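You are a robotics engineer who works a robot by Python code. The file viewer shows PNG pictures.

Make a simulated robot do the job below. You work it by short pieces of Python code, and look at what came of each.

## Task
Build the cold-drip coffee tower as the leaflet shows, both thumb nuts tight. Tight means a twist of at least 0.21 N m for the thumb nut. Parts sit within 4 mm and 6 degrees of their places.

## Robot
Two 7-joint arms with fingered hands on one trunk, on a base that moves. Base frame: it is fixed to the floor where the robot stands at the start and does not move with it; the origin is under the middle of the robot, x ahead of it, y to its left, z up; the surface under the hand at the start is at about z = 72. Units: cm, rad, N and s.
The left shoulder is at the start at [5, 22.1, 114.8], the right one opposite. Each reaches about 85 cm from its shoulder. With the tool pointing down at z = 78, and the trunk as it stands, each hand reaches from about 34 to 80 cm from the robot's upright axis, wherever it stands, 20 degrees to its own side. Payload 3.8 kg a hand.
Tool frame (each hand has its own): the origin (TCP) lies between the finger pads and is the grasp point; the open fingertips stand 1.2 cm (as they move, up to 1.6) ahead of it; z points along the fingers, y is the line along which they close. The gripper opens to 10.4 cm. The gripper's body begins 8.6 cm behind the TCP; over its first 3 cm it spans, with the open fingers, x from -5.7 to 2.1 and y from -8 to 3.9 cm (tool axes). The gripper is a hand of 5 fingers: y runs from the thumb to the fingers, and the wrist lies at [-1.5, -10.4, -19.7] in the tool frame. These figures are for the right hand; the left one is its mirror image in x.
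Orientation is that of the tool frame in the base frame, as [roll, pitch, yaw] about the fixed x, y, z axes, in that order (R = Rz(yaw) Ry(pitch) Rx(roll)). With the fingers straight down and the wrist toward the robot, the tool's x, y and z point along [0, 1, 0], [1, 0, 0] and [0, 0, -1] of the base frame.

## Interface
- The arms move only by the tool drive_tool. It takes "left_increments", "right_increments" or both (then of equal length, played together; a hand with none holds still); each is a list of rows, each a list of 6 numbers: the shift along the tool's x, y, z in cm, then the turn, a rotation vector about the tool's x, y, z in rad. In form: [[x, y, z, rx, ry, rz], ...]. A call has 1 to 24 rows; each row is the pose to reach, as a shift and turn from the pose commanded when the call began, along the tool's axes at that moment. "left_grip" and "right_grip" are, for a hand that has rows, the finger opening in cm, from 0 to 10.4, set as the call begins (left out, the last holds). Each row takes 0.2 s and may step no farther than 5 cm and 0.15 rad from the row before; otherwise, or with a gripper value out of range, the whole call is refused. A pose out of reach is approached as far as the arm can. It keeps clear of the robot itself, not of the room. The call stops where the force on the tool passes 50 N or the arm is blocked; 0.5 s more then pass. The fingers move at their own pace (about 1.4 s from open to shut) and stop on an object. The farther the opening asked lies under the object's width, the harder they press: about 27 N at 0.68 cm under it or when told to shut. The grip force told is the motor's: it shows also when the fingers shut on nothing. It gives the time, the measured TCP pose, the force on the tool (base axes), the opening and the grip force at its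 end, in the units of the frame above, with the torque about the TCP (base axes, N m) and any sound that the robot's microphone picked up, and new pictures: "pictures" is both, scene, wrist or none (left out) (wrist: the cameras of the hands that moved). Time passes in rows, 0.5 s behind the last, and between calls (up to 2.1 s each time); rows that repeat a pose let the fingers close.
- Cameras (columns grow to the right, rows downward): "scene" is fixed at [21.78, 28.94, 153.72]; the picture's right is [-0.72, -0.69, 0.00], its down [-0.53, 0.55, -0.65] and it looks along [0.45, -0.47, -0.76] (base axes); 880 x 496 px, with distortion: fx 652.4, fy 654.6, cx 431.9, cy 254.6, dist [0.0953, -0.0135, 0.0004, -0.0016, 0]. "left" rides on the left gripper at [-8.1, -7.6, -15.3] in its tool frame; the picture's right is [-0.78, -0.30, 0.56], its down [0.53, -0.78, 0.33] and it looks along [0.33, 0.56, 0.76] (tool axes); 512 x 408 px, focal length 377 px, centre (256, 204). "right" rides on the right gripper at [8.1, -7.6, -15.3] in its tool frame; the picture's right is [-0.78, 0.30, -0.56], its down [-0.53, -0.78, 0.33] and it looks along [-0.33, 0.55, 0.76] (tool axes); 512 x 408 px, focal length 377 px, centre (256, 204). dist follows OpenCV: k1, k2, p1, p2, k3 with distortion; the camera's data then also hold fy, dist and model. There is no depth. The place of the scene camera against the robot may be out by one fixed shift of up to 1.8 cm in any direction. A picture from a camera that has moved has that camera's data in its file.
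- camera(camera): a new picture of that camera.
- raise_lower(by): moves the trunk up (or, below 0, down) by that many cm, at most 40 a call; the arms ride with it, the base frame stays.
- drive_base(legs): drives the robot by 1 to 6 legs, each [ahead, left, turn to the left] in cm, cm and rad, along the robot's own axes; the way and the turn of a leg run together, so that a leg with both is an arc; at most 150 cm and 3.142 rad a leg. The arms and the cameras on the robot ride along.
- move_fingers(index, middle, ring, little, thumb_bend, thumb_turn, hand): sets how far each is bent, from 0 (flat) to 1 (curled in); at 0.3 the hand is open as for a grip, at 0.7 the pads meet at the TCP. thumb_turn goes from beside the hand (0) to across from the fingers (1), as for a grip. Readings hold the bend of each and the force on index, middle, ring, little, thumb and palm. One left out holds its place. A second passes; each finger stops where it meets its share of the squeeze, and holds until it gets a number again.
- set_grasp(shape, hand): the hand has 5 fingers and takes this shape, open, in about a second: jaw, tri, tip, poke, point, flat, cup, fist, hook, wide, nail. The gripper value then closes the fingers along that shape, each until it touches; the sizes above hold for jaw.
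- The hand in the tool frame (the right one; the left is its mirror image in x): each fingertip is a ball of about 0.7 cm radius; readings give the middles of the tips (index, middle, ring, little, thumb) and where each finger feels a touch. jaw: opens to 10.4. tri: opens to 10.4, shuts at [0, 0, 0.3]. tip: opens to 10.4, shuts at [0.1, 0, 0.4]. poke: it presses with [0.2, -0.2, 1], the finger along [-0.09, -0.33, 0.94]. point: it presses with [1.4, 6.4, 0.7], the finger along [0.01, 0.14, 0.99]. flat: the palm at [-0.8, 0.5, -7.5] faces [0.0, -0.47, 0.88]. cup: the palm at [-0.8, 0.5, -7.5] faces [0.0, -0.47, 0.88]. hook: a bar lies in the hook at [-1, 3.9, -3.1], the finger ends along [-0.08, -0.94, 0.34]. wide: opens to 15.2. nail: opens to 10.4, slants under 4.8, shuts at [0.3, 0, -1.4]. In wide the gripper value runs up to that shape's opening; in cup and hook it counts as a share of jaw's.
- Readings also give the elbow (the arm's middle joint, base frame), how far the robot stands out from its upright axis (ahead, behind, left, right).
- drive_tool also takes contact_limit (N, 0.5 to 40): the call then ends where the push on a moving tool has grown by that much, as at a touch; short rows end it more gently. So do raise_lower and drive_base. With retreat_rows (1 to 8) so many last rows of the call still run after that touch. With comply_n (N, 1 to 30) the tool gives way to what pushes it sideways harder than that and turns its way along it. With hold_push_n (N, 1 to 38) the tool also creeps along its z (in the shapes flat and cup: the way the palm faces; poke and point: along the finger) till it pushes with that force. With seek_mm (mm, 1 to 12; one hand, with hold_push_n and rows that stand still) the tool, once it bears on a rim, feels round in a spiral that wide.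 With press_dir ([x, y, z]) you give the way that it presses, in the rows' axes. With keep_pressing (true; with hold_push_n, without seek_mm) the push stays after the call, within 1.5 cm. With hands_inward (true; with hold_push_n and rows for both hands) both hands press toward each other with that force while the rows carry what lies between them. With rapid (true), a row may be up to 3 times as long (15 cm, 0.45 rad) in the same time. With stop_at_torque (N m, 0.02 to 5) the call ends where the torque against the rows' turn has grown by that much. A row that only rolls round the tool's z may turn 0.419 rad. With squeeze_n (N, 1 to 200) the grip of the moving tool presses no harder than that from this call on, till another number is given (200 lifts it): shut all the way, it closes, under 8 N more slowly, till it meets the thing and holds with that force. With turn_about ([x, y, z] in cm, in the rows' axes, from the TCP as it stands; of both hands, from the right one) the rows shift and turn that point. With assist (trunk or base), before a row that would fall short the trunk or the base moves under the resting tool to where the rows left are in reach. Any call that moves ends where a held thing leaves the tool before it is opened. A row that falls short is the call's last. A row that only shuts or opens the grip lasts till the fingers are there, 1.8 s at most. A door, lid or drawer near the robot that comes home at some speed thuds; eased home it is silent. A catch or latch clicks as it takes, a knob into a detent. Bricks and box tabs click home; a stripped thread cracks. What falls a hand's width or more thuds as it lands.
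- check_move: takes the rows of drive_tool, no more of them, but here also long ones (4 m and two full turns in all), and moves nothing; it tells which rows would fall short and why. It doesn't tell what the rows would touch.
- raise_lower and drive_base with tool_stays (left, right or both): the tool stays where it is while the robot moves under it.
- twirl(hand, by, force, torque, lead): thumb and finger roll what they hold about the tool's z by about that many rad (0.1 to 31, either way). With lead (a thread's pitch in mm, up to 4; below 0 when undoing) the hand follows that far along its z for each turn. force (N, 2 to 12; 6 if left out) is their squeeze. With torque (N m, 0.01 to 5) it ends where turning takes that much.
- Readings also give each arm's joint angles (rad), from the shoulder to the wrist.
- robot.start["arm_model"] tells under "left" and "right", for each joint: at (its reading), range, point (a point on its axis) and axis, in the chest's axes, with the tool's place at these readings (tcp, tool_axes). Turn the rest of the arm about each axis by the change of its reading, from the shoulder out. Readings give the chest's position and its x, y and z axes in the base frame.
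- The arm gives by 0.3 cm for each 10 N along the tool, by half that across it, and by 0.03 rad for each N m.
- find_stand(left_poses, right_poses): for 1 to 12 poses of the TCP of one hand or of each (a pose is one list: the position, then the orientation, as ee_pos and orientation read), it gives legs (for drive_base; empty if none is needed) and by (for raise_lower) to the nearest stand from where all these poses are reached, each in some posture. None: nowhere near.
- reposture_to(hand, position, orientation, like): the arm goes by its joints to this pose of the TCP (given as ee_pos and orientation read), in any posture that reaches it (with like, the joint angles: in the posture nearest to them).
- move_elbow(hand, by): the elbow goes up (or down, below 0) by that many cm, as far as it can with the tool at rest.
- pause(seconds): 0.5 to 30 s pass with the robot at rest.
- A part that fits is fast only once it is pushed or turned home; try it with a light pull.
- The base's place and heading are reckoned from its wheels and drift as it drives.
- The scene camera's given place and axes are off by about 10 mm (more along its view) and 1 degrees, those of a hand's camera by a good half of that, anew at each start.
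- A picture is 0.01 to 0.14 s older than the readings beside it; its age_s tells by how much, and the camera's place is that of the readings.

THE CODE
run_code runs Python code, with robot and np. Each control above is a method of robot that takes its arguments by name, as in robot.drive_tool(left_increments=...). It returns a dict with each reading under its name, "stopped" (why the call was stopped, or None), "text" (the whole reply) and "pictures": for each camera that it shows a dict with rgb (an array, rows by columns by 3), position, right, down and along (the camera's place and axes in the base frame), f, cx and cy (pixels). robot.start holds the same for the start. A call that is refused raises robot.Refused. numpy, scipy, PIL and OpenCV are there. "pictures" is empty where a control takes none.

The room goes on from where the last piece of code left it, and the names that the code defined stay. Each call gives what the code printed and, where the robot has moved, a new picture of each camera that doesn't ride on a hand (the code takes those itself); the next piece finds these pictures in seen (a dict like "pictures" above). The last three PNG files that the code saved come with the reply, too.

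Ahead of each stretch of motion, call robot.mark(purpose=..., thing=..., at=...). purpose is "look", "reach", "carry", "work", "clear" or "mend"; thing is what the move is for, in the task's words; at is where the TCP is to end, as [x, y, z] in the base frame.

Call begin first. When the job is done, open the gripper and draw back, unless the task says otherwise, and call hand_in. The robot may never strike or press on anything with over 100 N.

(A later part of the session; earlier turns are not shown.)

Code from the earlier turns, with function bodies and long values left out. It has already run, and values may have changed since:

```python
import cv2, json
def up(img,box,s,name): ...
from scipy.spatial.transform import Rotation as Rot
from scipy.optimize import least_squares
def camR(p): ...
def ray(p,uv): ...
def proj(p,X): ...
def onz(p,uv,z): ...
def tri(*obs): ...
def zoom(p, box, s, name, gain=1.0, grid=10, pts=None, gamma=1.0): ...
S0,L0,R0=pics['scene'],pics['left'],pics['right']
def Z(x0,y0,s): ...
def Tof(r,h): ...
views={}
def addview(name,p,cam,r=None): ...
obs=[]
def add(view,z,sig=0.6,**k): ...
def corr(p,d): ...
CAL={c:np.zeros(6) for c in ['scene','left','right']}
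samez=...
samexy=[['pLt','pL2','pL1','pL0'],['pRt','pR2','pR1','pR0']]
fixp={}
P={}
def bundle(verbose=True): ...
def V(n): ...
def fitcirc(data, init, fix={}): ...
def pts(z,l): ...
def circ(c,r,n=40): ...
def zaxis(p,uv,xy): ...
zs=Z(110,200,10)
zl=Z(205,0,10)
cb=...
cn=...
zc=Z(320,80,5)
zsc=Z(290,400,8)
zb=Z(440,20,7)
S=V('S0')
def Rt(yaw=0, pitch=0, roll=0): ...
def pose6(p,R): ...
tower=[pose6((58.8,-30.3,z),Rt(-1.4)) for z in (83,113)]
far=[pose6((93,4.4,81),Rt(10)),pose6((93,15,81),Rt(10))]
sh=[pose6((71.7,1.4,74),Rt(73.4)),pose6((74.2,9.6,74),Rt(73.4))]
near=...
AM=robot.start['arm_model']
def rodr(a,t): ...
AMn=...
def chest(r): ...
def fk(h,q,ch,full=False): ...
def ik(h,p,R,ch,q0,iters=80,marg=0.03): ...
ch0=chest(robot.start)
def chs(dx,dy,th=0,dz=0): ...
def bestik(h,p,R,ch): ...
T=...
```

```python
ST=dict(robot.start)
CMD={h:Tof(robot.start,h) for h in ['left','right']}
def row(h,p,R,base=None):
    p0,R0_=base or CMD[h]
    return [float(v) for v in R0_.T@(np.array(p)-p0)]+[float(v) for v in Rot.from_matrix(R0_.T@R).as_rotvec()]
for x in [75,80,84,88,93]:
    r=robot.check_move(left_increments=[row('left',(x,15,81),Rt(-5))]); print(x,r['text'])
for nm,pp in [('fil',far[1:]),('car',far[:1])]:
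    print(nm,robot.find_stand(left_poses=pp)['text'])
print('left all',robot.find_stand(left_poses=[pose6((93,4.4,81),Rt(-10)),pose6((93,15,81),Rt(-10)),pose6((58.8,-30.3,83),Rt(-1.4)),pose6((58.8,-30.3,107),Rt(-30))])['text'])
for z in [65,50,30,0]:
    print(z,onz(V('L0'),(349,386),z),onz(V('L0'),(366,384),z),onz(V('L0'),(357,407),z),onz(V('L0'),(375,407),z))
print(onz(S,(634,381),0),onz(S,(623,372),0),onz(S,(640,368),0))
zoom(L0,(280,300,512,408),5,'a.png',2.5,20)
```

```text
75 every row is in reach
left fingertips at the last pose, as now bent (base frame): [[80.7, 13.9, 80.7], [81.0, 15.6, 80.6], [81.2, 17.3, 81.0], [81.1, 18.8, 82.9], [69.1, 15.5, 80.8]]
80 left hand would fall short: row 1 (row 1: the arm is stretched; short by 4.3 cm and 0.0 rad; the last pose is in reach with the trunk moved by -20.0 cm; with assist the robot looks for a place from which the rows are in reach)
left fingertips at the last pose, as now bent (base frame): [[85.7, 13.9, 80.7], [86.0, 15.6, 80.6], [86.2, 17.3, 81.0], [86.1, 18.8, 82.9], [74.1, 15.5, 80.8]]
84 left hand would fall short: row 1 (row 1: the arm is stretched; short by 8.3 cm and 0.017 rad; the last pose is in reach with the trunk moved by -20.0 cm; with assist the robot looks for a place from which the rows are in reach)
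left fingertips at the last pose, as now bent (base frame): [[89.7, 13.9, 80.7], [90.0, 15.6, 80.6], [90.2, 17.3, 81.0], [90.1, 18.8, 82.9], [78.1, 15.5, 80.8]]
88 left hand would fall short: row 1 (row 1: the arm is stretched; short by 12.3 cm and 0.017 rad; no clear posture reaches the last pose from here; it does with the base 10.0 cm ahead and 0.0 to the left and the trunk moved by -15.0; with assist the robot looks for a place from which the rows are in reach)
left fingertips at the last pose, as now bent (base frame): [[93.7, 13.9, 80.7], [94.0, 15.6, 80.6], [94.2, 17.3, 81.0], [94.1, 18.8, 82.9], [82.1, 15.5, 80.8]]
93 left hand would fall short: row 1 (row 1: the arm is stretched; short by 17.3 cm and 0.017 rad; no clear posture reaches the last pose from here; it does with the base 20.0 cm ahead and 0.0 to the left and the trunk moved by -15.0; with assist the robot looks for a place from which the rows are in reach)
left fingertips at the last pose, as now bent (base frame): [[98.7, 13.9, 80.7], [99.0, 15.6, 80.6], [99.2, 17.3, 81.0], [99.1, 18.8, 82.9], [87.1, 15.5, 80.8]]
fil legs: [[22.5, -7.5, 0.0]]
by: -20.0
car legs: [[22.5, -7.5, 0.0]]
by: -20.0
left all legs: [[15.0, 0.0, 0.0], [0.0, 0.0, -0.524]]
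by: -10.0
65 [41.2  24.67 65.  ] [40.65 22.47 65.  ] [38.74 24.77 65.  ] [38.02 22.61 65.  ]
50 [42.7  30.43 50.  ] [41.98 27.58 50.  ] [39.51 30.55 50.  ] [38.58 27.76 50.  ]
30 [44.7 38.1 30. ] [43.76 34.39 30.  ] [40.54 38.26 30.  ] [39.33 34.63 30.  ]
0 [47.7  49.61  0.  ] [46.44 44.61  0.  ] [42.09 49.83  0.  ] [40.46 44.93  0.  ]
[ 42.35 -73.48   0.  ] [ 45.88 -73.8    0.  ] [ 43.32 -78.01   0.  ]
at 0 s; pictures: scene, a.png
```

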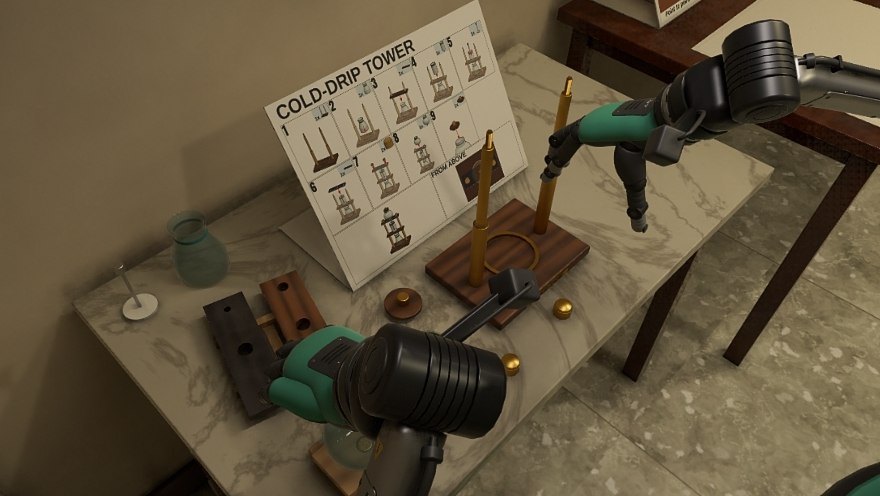

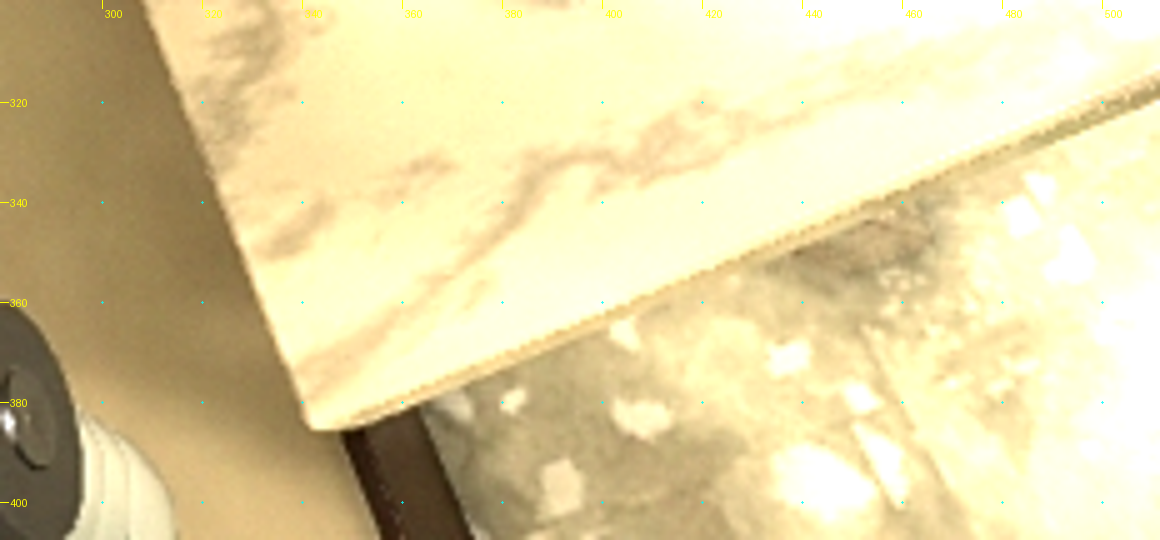

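```python
def ang(a,u,v):
    u=u-a*(u@a)[...,None] if u.ndim>1 else u-a*(u@a); v=v-a*(v@a)[...,None] if v.ndim>1 else v-a*(v@a)
    return np.arctan2(np.cross(u,v)@a,(u*v).sum(-1))
def RV(a,t): return Rot.from_rotvec(np.outer(t,a)).as_matrix()
def dec3(Rm,a1,a2,a3,sg):
    # Rm (N,3,3)= R(a1,t1)R(a2,t2)R(a3,t3)
    v=Rm@a3; c=a1@a2; n=np.cross(a1,a2)
    al=(c*(a2@a3)-v@a1)/(c*c-1); be=(c*(v@a1)-a2@a3)/(c*c-1)
    g2=(1-al**2-be**2-2*al*be*c)/(n@n); ok=g2>-1e-4
    z=al[:,None]*a1+be[:,None]*a2+sg*np.sqrt(np.clip(g2,0,None))[:,None]*n
    t2=ang(a2,np.tile(a3,(len(z),1)),z); t1=ang(a1,z,v)
    R3=np.transpose(RV(a1,t1)@RV(a2,t2),(0,2,1))@Rm
    t3=Rot.from_matrix(R3).as_rotvec()@a3
    return np.stack([t1,t2,t3],1),ok
def wrapq(q,rg):
    m=rg.mean(1); return (q-m+np.pi)%(2*np.pi)-np.pi+m
PS=np.linspace(-np.pi,np.pi,90,endpoint=False)
def aik(h,p,R,ch):
    m=AMn[h];pt,ax=m['pt'],m['ax'];Sx,W0=pt[1],pt[5]
    pc=ch[1].T@(np.array(p,float)-ch[0]);Rc=ch[1].T@R;Rd=Rc@m['R'].T
    W=pc+Rd@(W0-m['tcp']);d=np.linalg.norm(W-Sx)
    if 'q4t' not in m:
        q4=np.linspace(*m['rg'][3],300); w=RV(ax[3],q4-m['at'][3])@(W0-pt[3])+pt[3]; dd=np.linalg.norm(w-Sx,axis=1); k=dd.argmax(); m['q4t']=(dd[k:][::-1],q4[k:][::-1])
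    dd,q4s=m['q4t']
    if d>dd[-1] or d<dd[0]: return None,d
    q4=np.interp(d,dd,q4s);R4=rodr(ax[3],q4-m['at'][3]);w=R4@(W0-pt[3])+pt[3]-Sx;u=(W-Sx)/d;w/=np.linalg.norm(w)
    n=np.cross(w,u);Ra=rodr(n/np.linalg.norm(n),np.arctan2(np.linalg.norm(n),w@u))
    Rs=RV(u,PS)@Ra;Rw=np.transpose(Rs@R4,(0,2,1))@Rd
    E=(Rs@(pt[3]-Sx)+Sx)@ch[1].T+ch[0];out=[]
    for s1 in(1,-1):
        a,o1=dec3(Rs,*ax[:3],s1)
        for s2 in(1,-1):
            b,o2=dec3(Rw,*ax[4:],s2)
            q=wrapq(np.concatenate([a+m['at'][:3],np.full((len(a),1),q4),b+m['at'][4:]],1),m['rg'])
            mg=np.minimum(q-m['rg'][:,0],m['rg'][:,1]-q);mg[:,3]+=.1
            ok=o1&o2
            out.append(np.concatenate([q,mg.min(1)[:,None],E],1)[ok])
    return np.concatenate(out),d
def best(h,p,R,ch,branch=-1):
    o,d=aik(h,p,R,ch)
    if o is None: return -9,d,None
    if branch: o=o[o[:,5]*branch>-0.3]
    if not len(o): return -5,d,None
    b=o[o[:,7].argmax()]; return b[7],d,b
print(best('left',*CMD['left'],ch0)); print(AMn['left']['q4t'][0][[0,-1]])
TL={'car':((93,4.4,81),-10),'fil':((93,15,81),0),'twlo':((58.8,-30.3,83),-1.4),'twsh':((58.8,-30.3,104),-1.4),'twfil':((58.8,-30.3,107),-30),'twhi':((58.8,-30.3,114),-30),'br':((71.7,1.4,74),-106.6),'dk':((74.2,9.6,74),-106.6),'cyl':((51.3,-3.3,82),-30),'bulb':((51.5,7.7,83),-30)}
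TR={'lid':((64.7,-12.2,74),20),'twhi':((58.8,-30.3,114),0),'nutL':((46.2,-15.2,73),0),'nutR':((46.6,-28.3,73),0),'pL':((59,-22.4,103),0),'pR':((58.6,-38.2,103),0)}
for st in [(20,-12,0),(15,-12,-15),(12,-11,-20),(12,-10,-30),(14,-14,-25),(10,-12,-35),(14,-18,-30)]:
  for dz in [0,10]:
    ch=chs(*st,dz)
    print(st,dz,'L',' '.join('%s %.2f/%d'%(k,*best('left',p,Rt(y),ch)[:2]) for k,(p,y) in TL.items()))
    print('          R',' '.join('%s %.2f/%d'%(k,*best('right',p,Rt(y),ch)[:2]) for k,(p,y) in TR.items()))
```

```text
(np.float64(0.26664350264598624), np.float64(29.640533920829075), array([  1.38,   0.96,  -1.03,   2.35,   0.99,  -1.69,   1.2 ,   0.27,  23.37,  44.47, 110.03]))
[25.02 62.29]
(20, -12, 0) 0 L car 0.77/59 fil 0.85/59 twlo 0.30/46 twsh 0.30/45 twfil 0.47/44 twhi 0.47/46 br 0.84/55 dk 0.70/58 cyl -9.00/23 bulb -9.00/22
          R lid 0.70/40 twhi 0.29/30 nutL 0.28/30 nutR 0.10/25 pL 0.17/26 pR 0.10/25
(20, -12, 0) 10 L car -9.00/62 fil -9.00/62 twlo 0.30/50 twsh 0.29/45 twfil 0.46/42 twhi 0.47/43 br 0.82/59 dk -9.00/62 cyl 0.28/29 bulb 0.24/28
          R lid 0.91/46 twhi 0.10/25 nutL 0.59/38 nutR 0.44/34 pL 0.13/25 pR -9.00/23
(15, -12, -15) 0 L car 0.90/59 fil 0.88/59 twlo 0.55/44 twsh 0.56/44 twfil 0.74/42 twhi 0.63/44 br 0.82/54 dk 0.70/58 cyl -9.00/22 bulb -9.00/22
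          R lid 0.61/49 twhi 0.64/39 nutL 0.50/35 nutR 0.34/31 pL 0.55/36 pR 0.48/35
(15, -12, -15) 10 L car 0.34/62 fil -9.00/62 twlo 0.55/48 twsh 0.56/43 twfil 0.69/40 twhi 0.73/41 br 0.86/59 dk -9.00/62 cyl 0.25/29 bulb 0.24/28
          R lid 0.51/54 twhi 0.49/35 nutL 0.78/42 nutR 0.64/39 pL 0.52/36 pR 0.45/34
(12, -11, -20) 0 L car 0.76/60 fil 0.73/60 twlo 0.59/45 twsh 0.61/44 twfil 0.74/42 twhi 0.64/45 br 0.80/56 dk 0.68/59 cyl -9.00/23 bulb -9.00/23
          R lid 0.45/53 twhi 0.71/43 nutL 0.61/38 nutR 0.47/35 pL 0.73/41 pR 0.68/40
(12, -11, -20) 10 L car -9.00/63 fil -9.00/63 twlo 0.62/49 twsh 0.60/43 twfil 0.72/41 twhi 0.76/42 br 0.74/60 dk -9.00/63 cyl 0.28/30 bulb 0.27/29
          R lid 0.33/58 twhi 0.68/40 nutL 0.74/44 nutR 0.76/42 pL 0.70/40 pR 0.65/39
(12, -10, -30) 0 L car 1.06/57 fil 1.02/57 twlo 0.56/42 twsh 0.53/41 twfil 0.67/40 twhi 0.58/42 br 0.83/53 dk 0.73/56 cyl -9.00/20 bulb -9.00/21
          R lid 0.24/56 twhi 0.75/47 nutL 0.66/40 nutR 0.59/37 pL 0.64/44 pR 0.86/44
(12, -10, -30) 10 L car 0.73/60 fil 0.67/60 twlo 0.61/46 twsh 0.54/40 twfil 0.60/38 twhi 0.64/39 br 0.88/57 dk 0.63/61 cyl 0.21/28 bulb 0.21/28
          R lid 0.07/60 twhi 0.84/44 nutL 0.63/46 nutR 0.87/44 pL 0.65/44 pR 0.83/43
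(14, -14, -25) 0 L car 1.09/56 fil 1.02/57 twlo 0.55/40 twsh 0.55/39 twfil 0.58/37 twhi 0.59/40 br 0.83/53 dk 0.68/57 cyl -9.00/19 bulb -9.00/22
          R lid 0.30/54 twhi 0.71/43 nutL 0.58/39 nutR 0.49/35 pL 0.67/42 pR 0.67/39
(14, -14, -25) 10 L car 0.77/60 fil 0.66/61 twlo 0.59/44 twsh 0.55/38 twfil 0.50/35 twhi 0.54/36 br 0.86/57 dk 0.59/61 cyl 0.19/27 bulb 0.23/28
          R lid 0.18/58 twhi 0.69/40 nutL 0.62/45 nutR 0.77/42 pL 0.68/41 pR 0.64/39
(10, -12, -35) 0 L car 0.99/58 fil 0.90/59 twlo 0.55/40 twsh 0.49/39 twfil 0.58/37 twhi 0.57/40 br 0.80/54 dk 0.67/58 cyl -9.00/20 bulb -9.00/23
          R lid -0.04/60 twhi 0.58/50 nutL 0.50/43 nutR 0.73/41 pL 0.43/48 pR 0.78/47
(10, -12, -35) 10 L car 0.61/61 fil 0.37/62 twlo 0.61/44 twsh 0.51/38 twfil 0.51/35 twhi 0.55/37 br 0.83/58 dk -9.00/62 cyl 0.21/28 bulb 0.27/29
          R lid -9.00/64 twhi 0.62/47 nutL 0.46/49 nutR 0.76/47 pL 0.44/48 pR 0.79/47
(14, -18, -30) 0 L car 1.15/56 fil 1.02/57 twlo 0.48/35 twsh 0.44/34 twfil 0.39/33 twhi 0.51/36 br 0.78/52 dk 0.64/57 cyl -9.00/19 bulb -9.00/24
          R lid 0.07/57 twhi 0.66/45 nutL 0.45/42 nutR 0.57/37 pL 0.45/44 pR 0.74/41
(14, -18, -30) 10 L car 0.86/59 fil 0.66/61 twlo 0.56/39 twsh 0.40/33 twfil 0.31/30 twhi 0.36/32 br 0.82/57 dk 0.52/61 cyl 0.18/27 bulb 0.29/30
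          R lid -0.12/61 twhi 0.68/42 nutL 0.44/48 nutR 0.79/44 pL 0.45/44 pR 0.71/40
at 0 s; pictures: none, as the robot has not moved
```

```python
def local(st,p,R):
    Rz=Rot.from_euler('z',st[2],degrees=True).as_matrix()
    return Rz.T@(np.array(p,float)-np.array([st[0],st[1],0])),Rz.T@R
TL={'car':((93,4.4,81),-10),'fil':((93,15,81),0),'front':((49,-24,96),-5),'twlo':((58.8,-30.3,83),-1.4),'twsh':((58.8,-30.3,105),-1.4),'twfil':((58.8,-30.3,108),-30),'twhi':((58.8,-30.3,114),-30),'br':((71.7,1.4,74),-106.6),'dk':((74.2,9.6,74),-106.6),'lid':((64.7,-12.2,74),-60),'bulb':((51.5,7.7,83),-90),'cyl':((51.3,-3.3,82),-90)}
TR={'twhi':((58.8,-30.3,116),20),'nutL':((46.2,-15.2,73),40),'nutR':((46.6,-28.3,73),20),'pL':((59,-22.4,103),20),'pR':((58.6,-38.2,103),20),'cyl':((51.3,-3.3,82),30),'bulb':((51.5,7.7,83),40),'wait':((52,-58,100),80),'twcyl':((58.8,-30.3,96),0)}
for st in [(13,-13,-22),(15,-13,-15)]:
    for h,TT in (('left',TL),('right',TR)):
        out=[]
        for k,(p,y) in TT.items():
            r=robot.find_stand(**{h+'_poses':[pose6(*local(st,p,Rt(y)))]})
            out.append('%s:%s/%s(%.2f)'%(k,r['legs'],r['by'],best(h,p,Rt(y),chs(*st))[0]))
        print(st,h,' '.join(out))
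L=V('L0')
for uv in [(0,45),(60,86),(105,120)]:
    o,d=ray(L,uv); print('wall corner if y=45.5:',o+d*(45.5-o[1])/d[1], d[1]/d[0])
print(onz(L,(271,211),0),onz(L,(245,194),0), onz(S,(735,363),0))
```

```text
(13, -13, -22) left car:[[7.5, 7.5, 0.0]]/0.0(0.93) fil:[[7.5, 7.5, 0.0]]/0.0(0.87) front:[]/0.0(0.28) twlo:[]/0.0(0.58) twsh:[]/0.0(0.56) twfil:[]/0.0(0.69) twhi:[]/0.0(0.62) br:[]/-10.0(0.81) dk:[]/-20.0(0.69) lid:[]/0.0(0.73) bulb:[]/0.0(0.36) cyl:[]/0.0(0.28)
(13, -13, -22) right twhi:[]/0.0(0.76) nutL:[]/0.0(0.63) nutR:[]/0.0(0.49) pL:[]/0.0(0.75) pR:[]/0.0(0.73) cyl:[]/0.0(0.38) bulb:[[0.0, 7.5, 0.0]]/0.0(0.04) wait:[[7.5, 0.0, 0.0]]/0.0(0.47) twcyl:[]/0.0(0.64)
(15, -13, -15) left car:[]/-20.0(0.90) fil:[[7.5, 7.5, 0.0]]/0.0(0.86) front:[]/0.0(0.34) twlo:[]/0.0(0.56) twsh:[]/0.0(0.59) twfil:[]/0.0(0.73) twhi:[]/0.0(0.64) br:[]/-10.0(0.81) dk:[]/-20.0(0.68) lid:[]/0.0(0.76) bulb:[]/0.0(0.35) cyl:[]/0.0(0.29)
(15, -13, -15) right twhi:[]/0.0(0.71) nutL:[]/0.0(0.50) nutR:[]/0.0(0.36) pL:[]/0.0(0.57) pR:[]/0.0(0.54) cyl:[]/0.0(0.51) bulb:[]/0.0(0.17) wait:[]/0.0(0.50) twcyl:[]/0.0(0.45)
wall corner if y=45.5: [105.22  45.5  100.33] 0.5839436847861111
wall corner if y=45.5: [103.66  45.5   89.74] 0.5973830108732692
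wall corner if y=45.5: [101.15  45.5   80.19] 0.6204844675461514
[113.54  51.45   0.  ] [127.9   59.36   0.  ] [ 26.2  -96.95   0.  ]
at 0 s; pictures: scene
```

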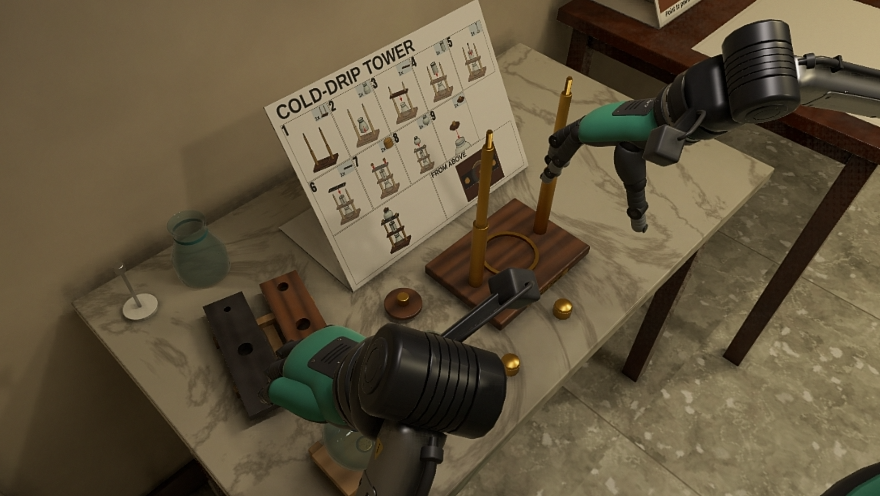

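```python
robot.mark(purpose='reach',thing='carafe',at=[93,4.4,81])
r=robot.drive_base(legs=[[1,-12.5,-0.14],[14.2,3.0,-0.244]])
print(r['text'])
ST=r
def snap(c,name=None):
    r=robot.camera(camera=c); p=r['pictures'][c]
    if name: addview(name,p,c,r if 'left_ee_pos' in r else ST)
    return corr(p,CAL[c])
for c,n in [('left','L1'),('right','R1')]:
    q=snap(c,n); zoom(q,(0,0,512,408),2.5,n+'.png',1.4,20)
```

```text
time: 3.1
left_ee_pos: [60.03, -16.98, 100.63]
left_orientation: [-3.139, 0.0, 1.198]
left_wrist_force: [0.5, 0.3, 0.3]
left_moment: [0.03, 0.01, 0.0]
left_opening: 10.42
left_gripper_force: 0.1
left_shape: jaw
left_bend: [0.3, 0.3, 0.3, 0.3, 0.3, 0.97]
left_finger forces: [0.0, 0.0, 0.0, 0.1, 0.0, 0.0]
left_fingertips: [[-0.61, 5.77, 0.31], [1.11, 5.92, 0.4], [2.81, 6.06, -0.02], [4.31, 5.66, -1.86], [-0.03, -5.89, 0.22]]
left_joint angles: [0.909, 0.62, -0.555, 2.344, 0.658, -2.007, 0.904]
left_elbow: [50.32, 12.85, 98.89]
right_ee_pos: [46.95, -50.85, 101.05]
right_orientation: [-3.141, -0.001, 1.194]
right_wrist_force: [0.1, 0.2, -0.2]
right_moment: [-0.01, -0.02, 0.0]
right_opening: 10.36
right_gripper_force: 0.1
right_shape: jaw
right_bend: [0.3, 0.3, 0.3, 0.3, 0.3, 0.97]
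right_finger forces: [0.1, 0.0, 0.0, 0.0, 0.0, 0.1]
right_fingertips: [[0.63, 5.77, 0.36], [-1.14, 5.93, 0.33], [-2.82, 5.88, 0.02], [-4.35, 5.77, -1.92], [0.01, -5.89, 0.26]]
right_joint angles: [1.002, 1.244, -0.604, 2.361, 1.084, -1.548, 0.93]
right_elbow: [10.38, -64.55, 109.4]
trunk travel left (down, up): [-22.6, 23.1]
robot x, y, heading: [14.37, -13.57, -0.37]
stands out: [51.7, 35.6, 44.8, 56.7]
chest position: [15.37, -13.78, 115.44]
chest axes: [[0.9217, -0.3613, -0.141], [0.3649, 0.931, -0.0001], [0.1314, -0.0514, 0.99]]
at 3 s; pictures: scene, L1.png, R1.png
```

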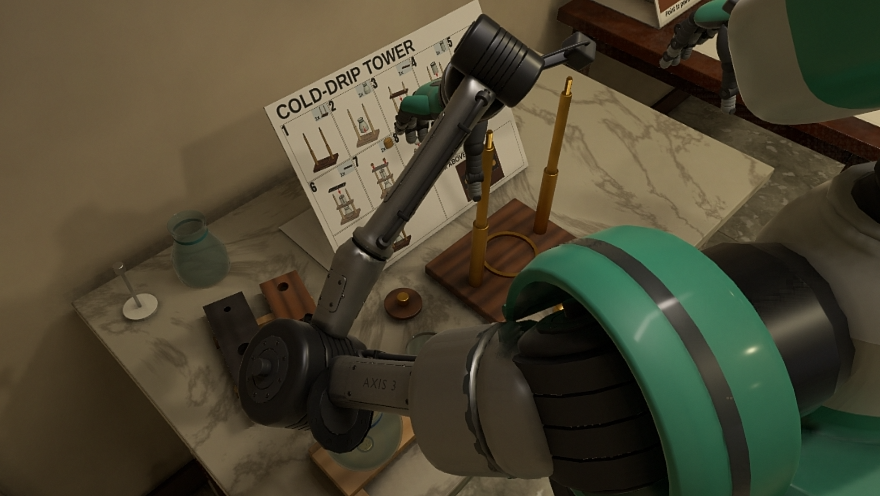

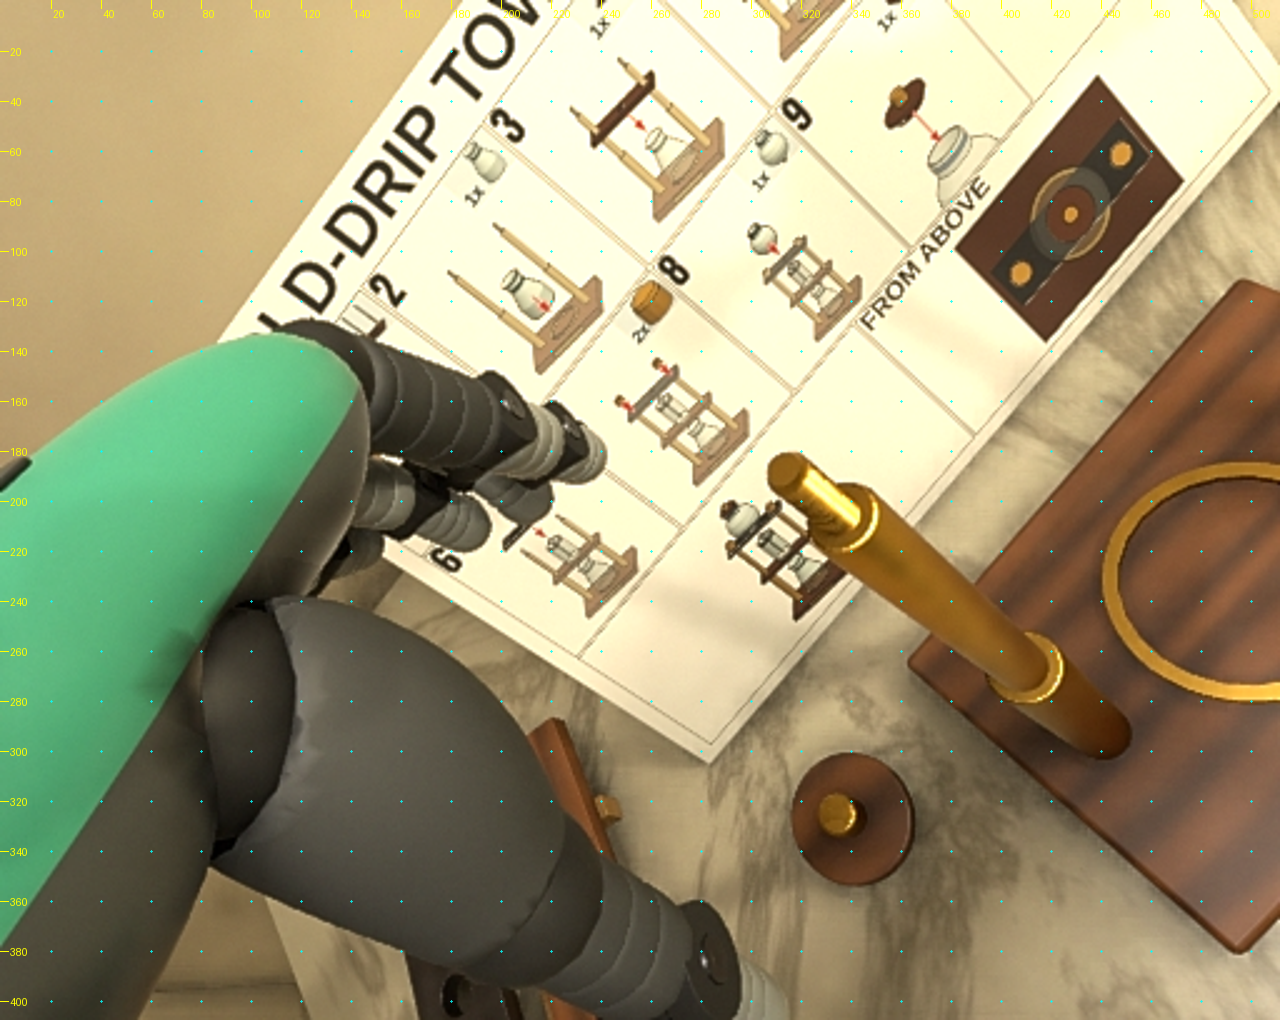

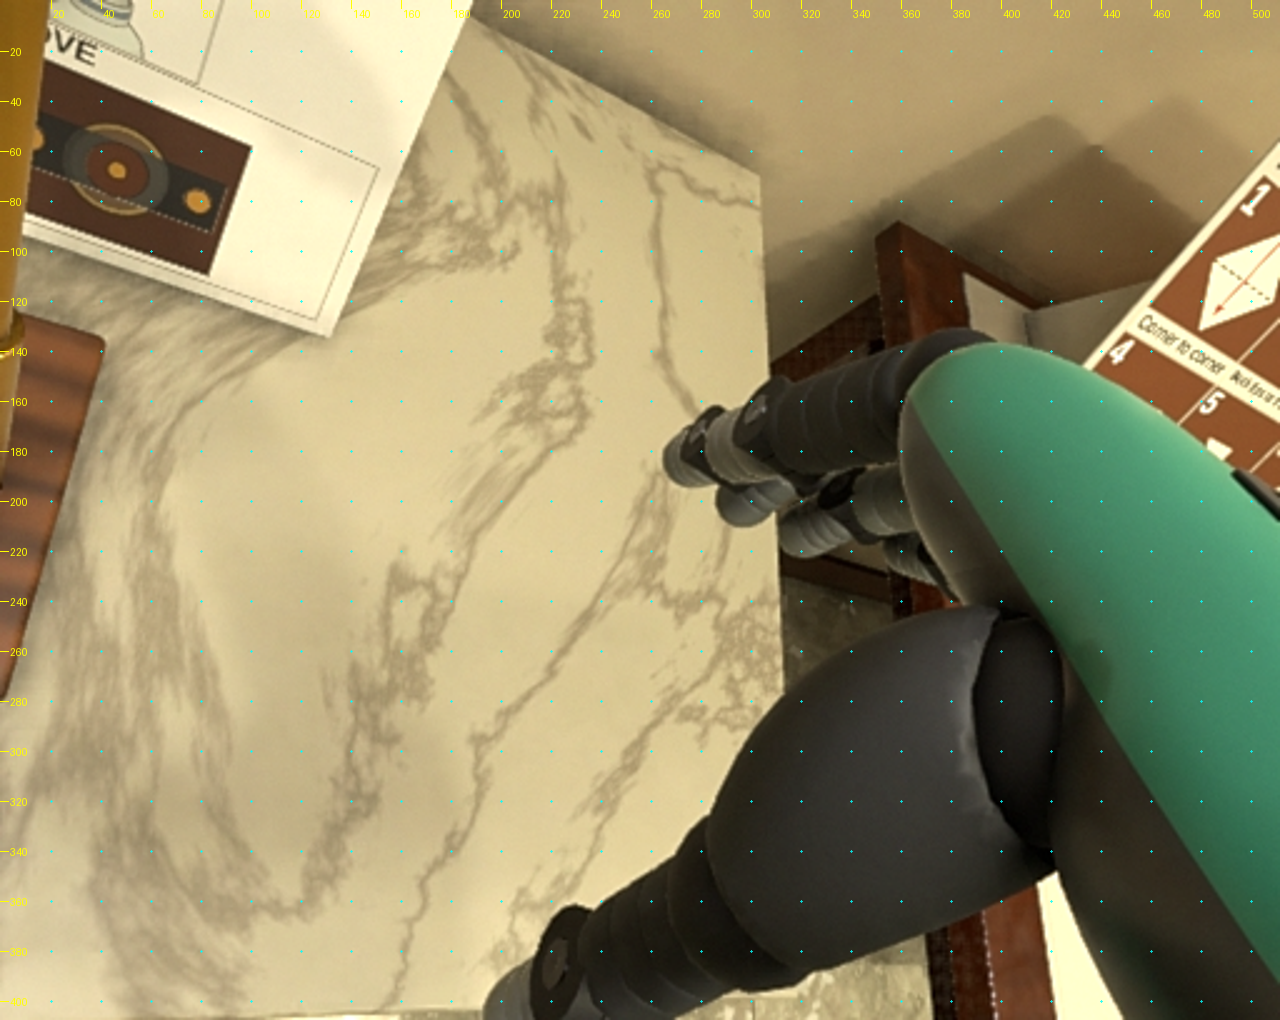

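```python
from scipy.sparse import lil_matrix
views['L1']['r']=ST;views['R1']['r']=ST
for v in views: views[v]['ep']=0 if v in('S0','L0','R0') else 1; views[v]['d']=np.zeros(6)
EP=np.zeros(3);ZT=[72.0]
def mk(v,cal,ep,d):
    w=views[v]; q=corr(w['p'],cal[w['cam']]+d)
    if w['ep']==0:
        Rz=rodr(np.array([0,0,1.]),ep[2]); c=np.array([60,-15,0.])
        q['position']=Rz@(q['position']-c)+c+np.array([ep[0],ep[1],0])
        for k in('right','down','along'): q[k]=Rz@q[k]
    return q
def V(v): return mk(v,CAL,EP,views[v].get('d',np.zeros(6)))
def rays(p,uv):
    uv=np.array(uv,float).reshape(-1,2)
    if 'dist' in p:
        K=np.array([[p['f'],0,p['cx']],[0,p['fy'],p['cy']],[0,0,1]])
        xy=cv2.undistortPoints(uv[:,None,:].copy(),K,np.array(p['dist'],float))[:,0]
    else: xy=(uv-[p['cx'],p['cy']])/p['f']
    return np.c_[xy,np.ones(len(xy))]@camR(p).T
def onzs(p,uv,z):
    d=rays(p,uv);o=np.array(p['position']);return o+d*((z-o[2])/d[:,2])[:,None]
def ortho(p,x0,x1,y0,y1,z,res=.1,gray=True):
    xs=np.arange(x1,x0,-res);ys=np.arange(y1,y0,-res);X,Y=np.meshgrid(xs,ys,indexing='ij')
    W=np.stack([X.ravel(),Y.ravel(),np.full(X.size,z)],1);uv=proj(p,W).reshape(*X.shape,2).astype(np.float32)
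    front=((W-p['position'])@p['along']).reshape(X.shape)>1
    h,w=p['rgb'].shape[:2];ok=front&(uv[...,0]>1)&(uv[...,0]<w-2)&(uv[...,1]>1)&(uv[...,1]<h-2)
    im=cv2.remap(p['rgb'],uv[...,0],uv[...,1],cv2.INTER_CUBIC);im[~ok]=0
    return im,ok,xs,ys
TM={}
def tmask(im,ok):
    f=im.astype(np.float32)+1; g=f.mean(2)
    m=ok&(g>62)&(f[...,1]/f[...,0]>.8)&(f[...,1]/f[...,0]<.97)&(f[...,2]/f[...,0]>.5)&(f[...,2]/f[...,0]<.8)
    return m
def match(a,b,sr=12,hw=22,thr=.85):
    A,oa,xs,ys=ortho(V(a),41,98,-79,21,ZT[0]);B,ob,_,_=ortho(V(b),41,98,-79,21,ZT[0])
    ma,mb=tmask(A,oa),tmask(B,ob)
    X,Y=np.meshgrid(xs,ys,indexing='ij')
    def hp(I):
        g=np.log(I.astype(np.float32).mean(2)+5); return cv2.GaussianBlur(g,(0,0),1.5)-cv2.GaussianBlur(g,(0,0),7)
    ga,gb=hp(A),hp(B);out=[]
    for i in range(hw+sr,len(xs)-hw-sr,22):
        for j in range(hw+sr,len(ys)-hw-sr,22):
            sl=np.s_[i-hw:i+hw+1,j-hw:j+hw+1];s2=np.s_[i-hw-8:i+hw+9,j-hw-8:j+hw+9]
            if xs[i]>68 and -56<ys[j]<-6: continue
            if ma[s2].mean()<.99 or mb[s2].mean()<.99 or ga[sl].std()<.012: continue
            c=cv2.matchTemplate(gb[i-hw-sr:i+hw+sr+1,j-hw-sr:j+hw+sr+1],ga[sl],cv2.TM_CCOEFF_NORMED)
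            u,v=np.unravel_index(c.argmax(),c.shape)
            if c[u,v]<thr or min(u,v)<1 or max(u,v)>2*sr-1: continue
            g=np.array([c[u+1,v]-c[u-1,v],c[u,v+1]-c[u,v-1]])/2
            hxy=(c[u+1,v+1]-c[u+1,v-1]-c[u-1,v+1]+c[u-1,v-1])/4
            Hs=np.array([[c[u+1,v]+c[u-1,v]-2*c[u,v],hxy],[hxy,c[u,v+1]+c[u,v-1]-2*c[u,v]]])
            if np.linalg.eigvalsh(-Hs)[0]<.015: continue
            d=np.array([u-sr,v-sr])-np.linalg.solve(Hs,g)
            out.append(np.r_[proj(V(a),[xs[i],ys[j],ZT[0]])[0],proj(V(b),[xs[i]-d[0]*.1,ys[j]-d[1]*.1,ZT[0]])[0]])
    if out: TM[(a,b)]=np.array(out)
    return len(out)
def bundle(verbose=True):
    global EP
    names=sorted({o[1] for o in obs})
    for n in names:
        if n not in P:
            oo=[(V(v),uv) for v,m,uv,s in obs if m==n]
            P[n]=tri(*oo)[0] if len(oo)>1 else onz(*oo[0],80)
    idx={n:i for i,n in enumerate(names)}
    vs=[v for v in views if any(o[0]==v for o in obs) or any(v in k for k in TM)]
    nv=len(vs);Pn=np.array([P[n] for n in names])
    x0=np.concatenate([CAL['scene'],CAL['left'],CAL['right'],EP,ZT]+[views[v].get('d',np.zeros(6)) for v in vs]+[Pn.ravel()])
    byv={v:([idx[o[1]] for o in obs if o[0]==v],np.array([o[2] for o in obs if o[0]==v]),np.array([o[3] for o in obs if o[0]==v])) for v in vs}
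    def f(x):
        cal={'scene':x[:6],'left':x[6:12],'right':x[12:18]};ep=x[18:21];zt=x[21];D=x[22:22+6*nv].reshape(-1,6);X=x[22+6*nv:].reshape(-1,3);out=[]
        Q={v:mk(v,cal,ep,D[i]) for i,v in enumerate(vs)}
        for v,(ii,uv,sg) in byv.items():
            if ii: out.append(((proj(Q[v],X[ii])-uv)/sg[:,None]).ravel())
        for (a,b),m in TM.items():
            out.append(((onzs(Q[a],m[:,:2],zt)-onzs(Q[b],m[:,2:],zt))[:,:2]/.07).ravel())
        out+= [cal['scene']/np.array([1.0,1.0,1.3,.012,.012,.012]),cal['left']/np.array([.35,.35,.5,.007,.007,.007]),cal['right']/np.array([.35,.35,.5,.007,.007,.007]),ep/np.array([.7,.7,.012]),[(zt-72)/.5],(D/np.array([.04,.04,.04,.001,.001,.001])).ravel()]
        for g in samez:
            z=X[[idx[n] for n in g if n in idx],2]; out.append((z-z.mean())/.03)
        for g in samexy:
            z=X[[idx[n] for n in g if n in idx],:2]; out.append(((z-z.mean(0))/.03).ravel())
        for n,(z,s) in fixp.items(): out.append((X[idx[n]]-z)/s)
        out.append([(X[idx['tc'],2]-zt)/.1]);out.append((X-Pn).ravel()/100)
        return np.concatenate(out)
    s=least_squares(f,x0,loss='soft_l1',f_scale=2,x_scale='jac',max_nfev=25);x=s.x
    CAL.update(scene=x[:6],left=x[6:12],right=x[12:18]);EP=x[18:21];ZT[0]=x[21]
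    for i,v in enumerate(vs): views[v]['d']=x[22+6*i:28+6*i]
    for n in names:P[n]=x[22+6*nv:].reshape(-1,3)[idx[n]]
    if verbose:
        print('cost %.1f n %d'%(s.cost,len(s.fun)),{k:np.round(v,3).tolist() for k,v in CAL.items()},'EP',np.round(EP,4).tolist(),'zt %.2f'%ZT[0])
        try: print('sd',np.round(np.sqrt(np.diag(np.linalg.inv(s.jac.T@s.jac))[6:22]),3).tolist())
        except Exception as e: pass
        for v,n,uv,sg in obs:
            e=proj(V(v),P[n])[0]-uv
            if np.linalg.norm(e)>2.5*sg: print('res',v,n,e)
z=Z(0,0,2.5)
add('L1',z,0.8,pLt=(789,473),pL2=(849,517),pL1=(1027,668),pL0=(1103,735),knob=(836,816),leaf=(709,763),bfr=(556,718))
add('L1',z,1.5,Bfl=(908,663),Bfr=(1243,279),Bnl=(1240,952))
add('R1',z,0.8,Bfr=(105,342),leafR=(329,337),tcR=(759,176))
add('S0',Z(380,60,4),0.8,leafR=(593,422)); add('S0',Z(0,0,1),1.0,tcR=(521.5,43))
bundle()
for a,b in [('S0','L0'),('S0','R0'),('S0','R1'),('S0','L1'),('L0','R0'),('L1','R0'),('L1','L0'),('R0','R1')]: print(a,b,match(a,b))
bundle()
for n in ['pLt','pL2','pL1','pL0','pRt','ring','bhc','dhc','fd','knob','nutL','nutR']: print(n,P[n])
```

```text
cost 17.6 n 356 {'scene': [1.27, 0.963, 0.546, 0.014, 0.006, -0.004], 'left': [-0.087, -0.074, -0.092, -0.002, 0.005, 0.004], 'right': [0.016, -0.108, 0.014, -0.002, 0.004, -0.005]} EP [-0.0185, 0.1752, 0.0055] zt 71.90
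sd [0.276, 0.262, 0.304, 0.003, 0.003, 0.004, 0.278, 0.264, 0.317, 0.004, 0.004, 0.004, 0.249, 0.308, 0.005, 0.443]
S0 L0 9
S0 R0 0
S0 R1 21
S0 L1 0
L0 R0 0
L1 R0 0
L1 L0 0
R0 R1 0
cost 31.9 n 416 {'scene': [1.345, 1.137, 0.646, 0.016, 0.006, -0.005], 'left': [-0.116, -0.101, -0.01, -0.003, 0.007, 0.005], 'right': [0.004, -0.049, 0.047, -0.001, 0.005, -0.006]} EP [0.0346, 0.1886, 0.0035] zt 72.02
sd [0.274, 0.257, 0.295, 0.003, 0.003, 0.004, 0.276, 0.256, 0.293, 0.003, 0.003, 0.004, 0.209, 0.278, 0.002, 0.426]
pLt [ 58.79 -22.11 102.9 ]
pL2 [ 58.78 -22.15 100.5 ]
pL1 [ 58.78 -22.12  86.8 ]
pL0 [ 58.78 -22.11  74.02]
pRt [ 58.53 -37.87 102.89]
ring [ 58.43 -29.76  74.49]
bhc [71.25  1.39 74.74]
dhc [73.71  9.54 74.72]
fd [92.72 15.11 72.31]
knob [ 64.44 -12.03  74.73]
nutL [ 46.08 -15.14  73.94]
nutR [ 46.56 -28.12  73.94]
at 3 s; pictures: none, as the robot has not moved
```

```python
from scipy.interpolate import PchipInterpolator, CubicSpline
def cur(h): return Tof(ST,h)
def path(h,wps,v=3.6,w=0.125,n=None,ease=True,start=None):
    p0,R0_=start or cur(h)
    ps=np.array([p0]+[np.array(p,float) for p,R in wps]);Rs=[R0_]+[R for p,R in wps]
    rv=np.array([Rot.from_matrix(R@R0_.T).as_rotvec() for R in Rs])
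    seg=np.maximum(np.linalg.norm(np.diff(ps,axis=0),axis=1)/v,np.linalg.norm(np.diff(rv,axis=0),axis=1)/w)+1e-6
    s=np.r_[0,np.cumsum(seg)];F=PchipInterpolator(s,np.c_[ps,rv])
    ss=np.linspace(0,s[-1],400);Y=F(ss);dY=np.diff(Y,axis=0)
    L=np.r_[0,np.cumsum(np.maximum(np.linalg.norm(dY[:,:3],axis=1)/v,np.linalg.norm(dY[:,3:],axis=1)/w)+1e-9)]
    if n is None: n=int(np.ceil(L[-1]+(1.6 if ease and L[-1]>1 else 0)))
    wt=np.ones(n)
    if ease and n>=3: wt[0]=.5;wt[-1]=.35
    if ease and n>=5: wt[-2]=.75;wt[1]=.9
    Y=F(np.interp(np.cumsum(wt)/wt.sum()*L[-1],L,ss))
    return [(y[:3],Rot.from_rotvec(y[3:]).as_matrix()@R0_) for y in Y]
def rows(h,pl): return [row(h,p,R,cur(h)) for p,R in pl]
def brief(r,hs):
    print('t',r['time'],'stopped:',r['stopped'])
    for h in hs:
        p,R=Tof(r,h); print(h,p,'yaw %.1f'%np.degrees(np.arctan2(R[1,1],R[0,1])),'z',np.round(R[:,2],3).tolist(),'F',r[h+'_wrist_force'],'M',r[h+'_moment'],'open',r[h+'_opening'],'grip',r[h+'_gripper_force'],'ff',r[h+'_finger forces'],'elbow',r[h+'_elbow'],'q',r[h+'_joint angles'])
    known=('time','left_','right_','trunk travel','robot x','stands out','chest ')
    for l in r['text'].split('\n'):
        if not l.startswith(known) or 'touch' in l or 'mean' in l: print('  >',l)
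def plan(left=None,right=None,**k):
    W={h:w for h,w in (('left',left),('right',right)) if w}
    n=k.pop('n',None) or max(len(path(h,w,**k)) for h,w in W.items())
    return {h+'_increments':rows(h,path(h,w,n=n,**k)) for h,w in W.items()}
def chk(pl):
    print(len(list(pl.values())[0]),'rows:',robot.check_move(**pl)['text'].split('\n')[0][:400])
def go(pl,hold=0,**k):
    global ST
    if hold: pl={a:b+[b[-1]]*hold for a,b in pl.items()}
    r=robot.drive_tool(**pl,**k); ST=r; brief(r,[a.split('_')[0] for a in pl]); return r
def upd(r,hs):
    global ST
    ST=r; brief(r,hs); return r
def snap(c,name):
    r=robot.camera(camera=c); addview(name,r['pictures'][c],c,ST); views[name]['ep']=0 if c=='scene' else 1; views[name]['d']=np.zeros(6); return V(name)
MNT={}
for h,v in (('left','L1'),('right','R1')):
    p,R=Tof(views[v]['r'],h); q=V(v); MNT[h]=(R.T@(q['position']-p),R.T@camR(q))
def vcam(h,p,R):
    Rc=R@MNT[h][1]; return dict(position=np.array(p)+R@MNT[h][0],right=Rc[:,0],down=Rc[:,1],along=Rc[:,2],f=377.4,cx=256,cy=204)
tw=np.array([P['pLt'],P['pRt'],P['pL1'],P['pR1'],P['ring'],(58.6,-30,111),P['nutL'],P['nutR']])
ch=chest(ST)
for p,a in [((47,-56,98),(60,0,0)),((47,-56,98),(50,15,0)),((50,-56,100),(55,20,0)),((48,-55,100),(45,20,0)),((52,-58,100),(65,20,0))]:
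    c=vcam('right',p,Rt(*a)); print(p,a,c['position'],np.round(proj(c,tw)).astype(int).tolist(),'%.2f'%best('right',p,Rt(*a),ch)[0])
pl=plan(left=[((70,-1,99),Rt(-20)),((88,5.5,91),Rt(-20))],right=[((50,-56,100),Rt(55,20))]);chk(pl)
```

```text
(47, -56, 98) (60, 0, 0) [ 36.18 -58.45 113.3 ] [[352, -136], [394, 7], [248, 2], [264, 118], [203, 111], [474, -186], [107, -5], [111, 80]] 0.71
(47, -56, 98) (50, 15, 0) [ 33.54 -59.38 110.83] [[236, -91], [305, 22], [157, 39], [198, 144], [128, 151], [336, -136], [0, 48], [23, 133]] 0.75
(50, -56, 100) (55, 20, 0) [ 36.27 -61.42 111.8 ] [[211, -40], [267, 58], [137, 78], [168, 176], [104, 185], [296, -81], [-15, 83], [-4, 163]] 0.68
(48, -55, 100) (45, 20, 0) [ 33.54 -57.95 111.8 ] [[178, -65], [256, 49], [106, 64], [158, 170], [84, 180], [274, -105], [-65, 81], [-33, 171]] 0.73
(52, -58, 100) (65, 20, 0) [ 39.42 -65.72 111.8 ] [[239, -20], [276, 60], [165, 87], [178, 174], [123, 185], [313, -63], [32, 85], [26, 151]] 0.54
13 rows: every row is in reach
at 3 s; pictures: scene
```

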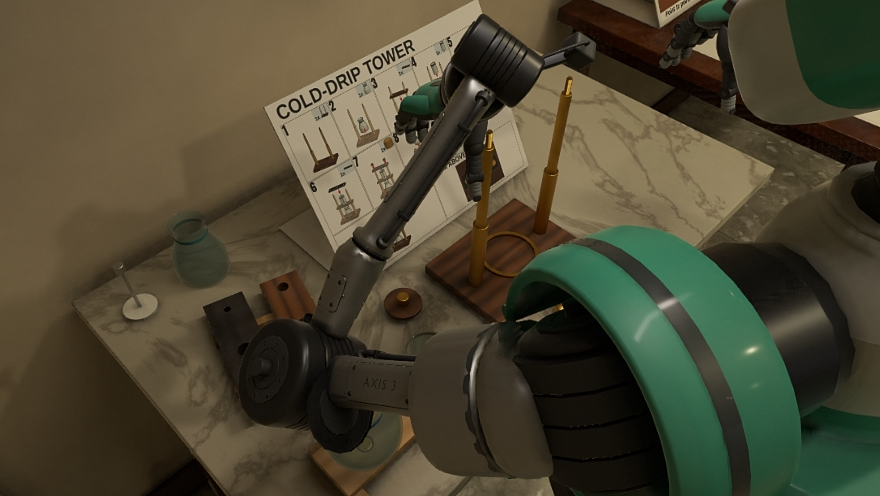

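```python
for p,a in [((52,-55,104),(60,35,0)),((52,-54,102),(60,40,0)),((54,-55,102),(70,40,0)),((50,-54,102),(55,42,0)),((52,-54,100),(65,45,0))]:
    c=vcam('right',p,Rt(*a)); b=best('right',p,Rt(*a),ch); print(p,a,c['position'],np.round(proj(c,tw)).astype(int).tolist(),'%.2f'%b[0],b[2][8:] if b[2] is not None else None, 'wrist',np.array(p)+Rt(*a)@[-1.5,-10.4,-19.7])
```

```text
(52, -55, 104) (60, 35, 0) [ 37.48 -63.88 112.21] [[159, 69], [208, 145], [89, 171], [115, 263], [49, 280], [228, 35], [-69, 182], [-72, 260]] 0.57 [ 13.42 -63.16 104.57] wrist [ 43.39 -72.91 114.17]
(52, -54, 102) (60, 40, 0) [ 37.15 -63.45 108.88] [[158, 78], [215, 147], [84, 184], [116, 276], [41, 299], [231, 40], [-86, 199], [-89, 280]] 0.58 [ 13.08 -61.91 101.67] wrist [ 42.98 -72.62 110.41]
(54, -55, 102) (70, 40, 0) [ 41.01 -66.88 108.88] [[182, 95], [222, 151], [111, 195], [124, 277], [60, 302], [247, 54], [-36, 202], [-54, 270]] 0.43 [ 18.17 -62.66 105.53] wrist [ 48.35 -74.9  110.41]
(50, -54, 102) (55, 42, 0) [ 34.25 -62.3  108.33] [[145, 80], [212, 151], [71, 187], [115, 279], [32, 305], [222, 45], [-112, 208], [-103, 293]] 0.63 [ 10.03 -60.71  99.41] wrist [ 39.23 -71.99 109.68]
(52, -54, 100) (65, 45, 0) [ 37.8  -65.19 105.49] [[174, 98], [232, 152], [100, 202], [131, 285], [52, 318], [246, 56], [-66, 218], [-75, 292]] 0.50 [ 14.51 -61.28 100.78] wrist [ 44.36 -73.92 106.58]
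at 3 s; pictures: none, as the robot has not moved
```

```python
robot.mark(purpose='reach',thing='carafe',at=[92.5,4.4,81])
upd(robot.set_grasp(shape='tri',hand='left'),['left']); print(ST['left_fingertips'])
pl=plan(left=[((70,-1,99),Rt(-20)),((88,5.5,91),Rt(-20))],right=[((53,-55,103),Rt(65,36))])
go(pl,left_grip=8.0); print(ST['left_fingertips'])
for c,n in [('left','L2'),('right','R2')]:
    q=snap(c,n); zoom(q,(0,0,512,408),2.5,n+'.png',1.4,20)
```

```text
t 4.0 stopped: None
left [ 59.87 -17.03 100.83] yaw -21.4 z [-0.001, 0.0, -1.0] F [-0.3, 0.3, 0.3] M [-0.03, 0.02, 0.01] open 10.19 grip 0.1 ff [0.0, 0.0, 0.0, 0.1, 0.0, 0.0] elbow [50.32, 12.85, 98.89] q [0.909, 0.618, -0.555, 2.344, 0.658, -2.007, 0.904]
[[-0.73, 5.76, 0.34], [0.94, 5.98, 0.36], [2.56, -0.72, -5.05], [3.75, -0.88, -5.6], [-0.03, -5.89, 0.22]]
t 7.5 stopped: None
left [87.92  5.34 90.69] yaw -19.9 z [-0.003, 0.002, -1.0] F [1.2, -0.1, 0.5] M [-0.05, 0.0, -0.01] open 8.11 grip 0.0 ff [0.0, 0.0, 0.0, 0.0, 0.1, 0.0] elbow [48.46, 21.34, 102.74] q [0.862, 0.923, -0.382, 1.351, 0.944, -1.216, 0.075]
right [ 53.09 -55.1  102.9 ] yaw 65.2 z [0.247, 0.533, -0.809] F [-0.1, -0.7, 0.2] M [-0.01, -0.03, 0.03] open 10.34 grip 0.1 ff [0.1, 0.0, 0.1, 0.0, 0.0, 0.1] elbow [15.7, -63.17, 104.91] q [0.958, 0.983, -0.506, 1.377, 2.328, -1.499, -1.248]
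  > left joints allow a turn about the tool's z of: [1.047, -1.92]
  > right joints allow a turn about the tool's z of: [4.538, -0.873]
[[-0.89, 4.67, 0.42], [0.85, 4.65, 0.41], [2.49, -0.78, -5.44], [3.63, -0.81, -6.1], [0.01, -4.82, 0.35]]
at 7 s; pictures: scene, L2.png, R2.png
```

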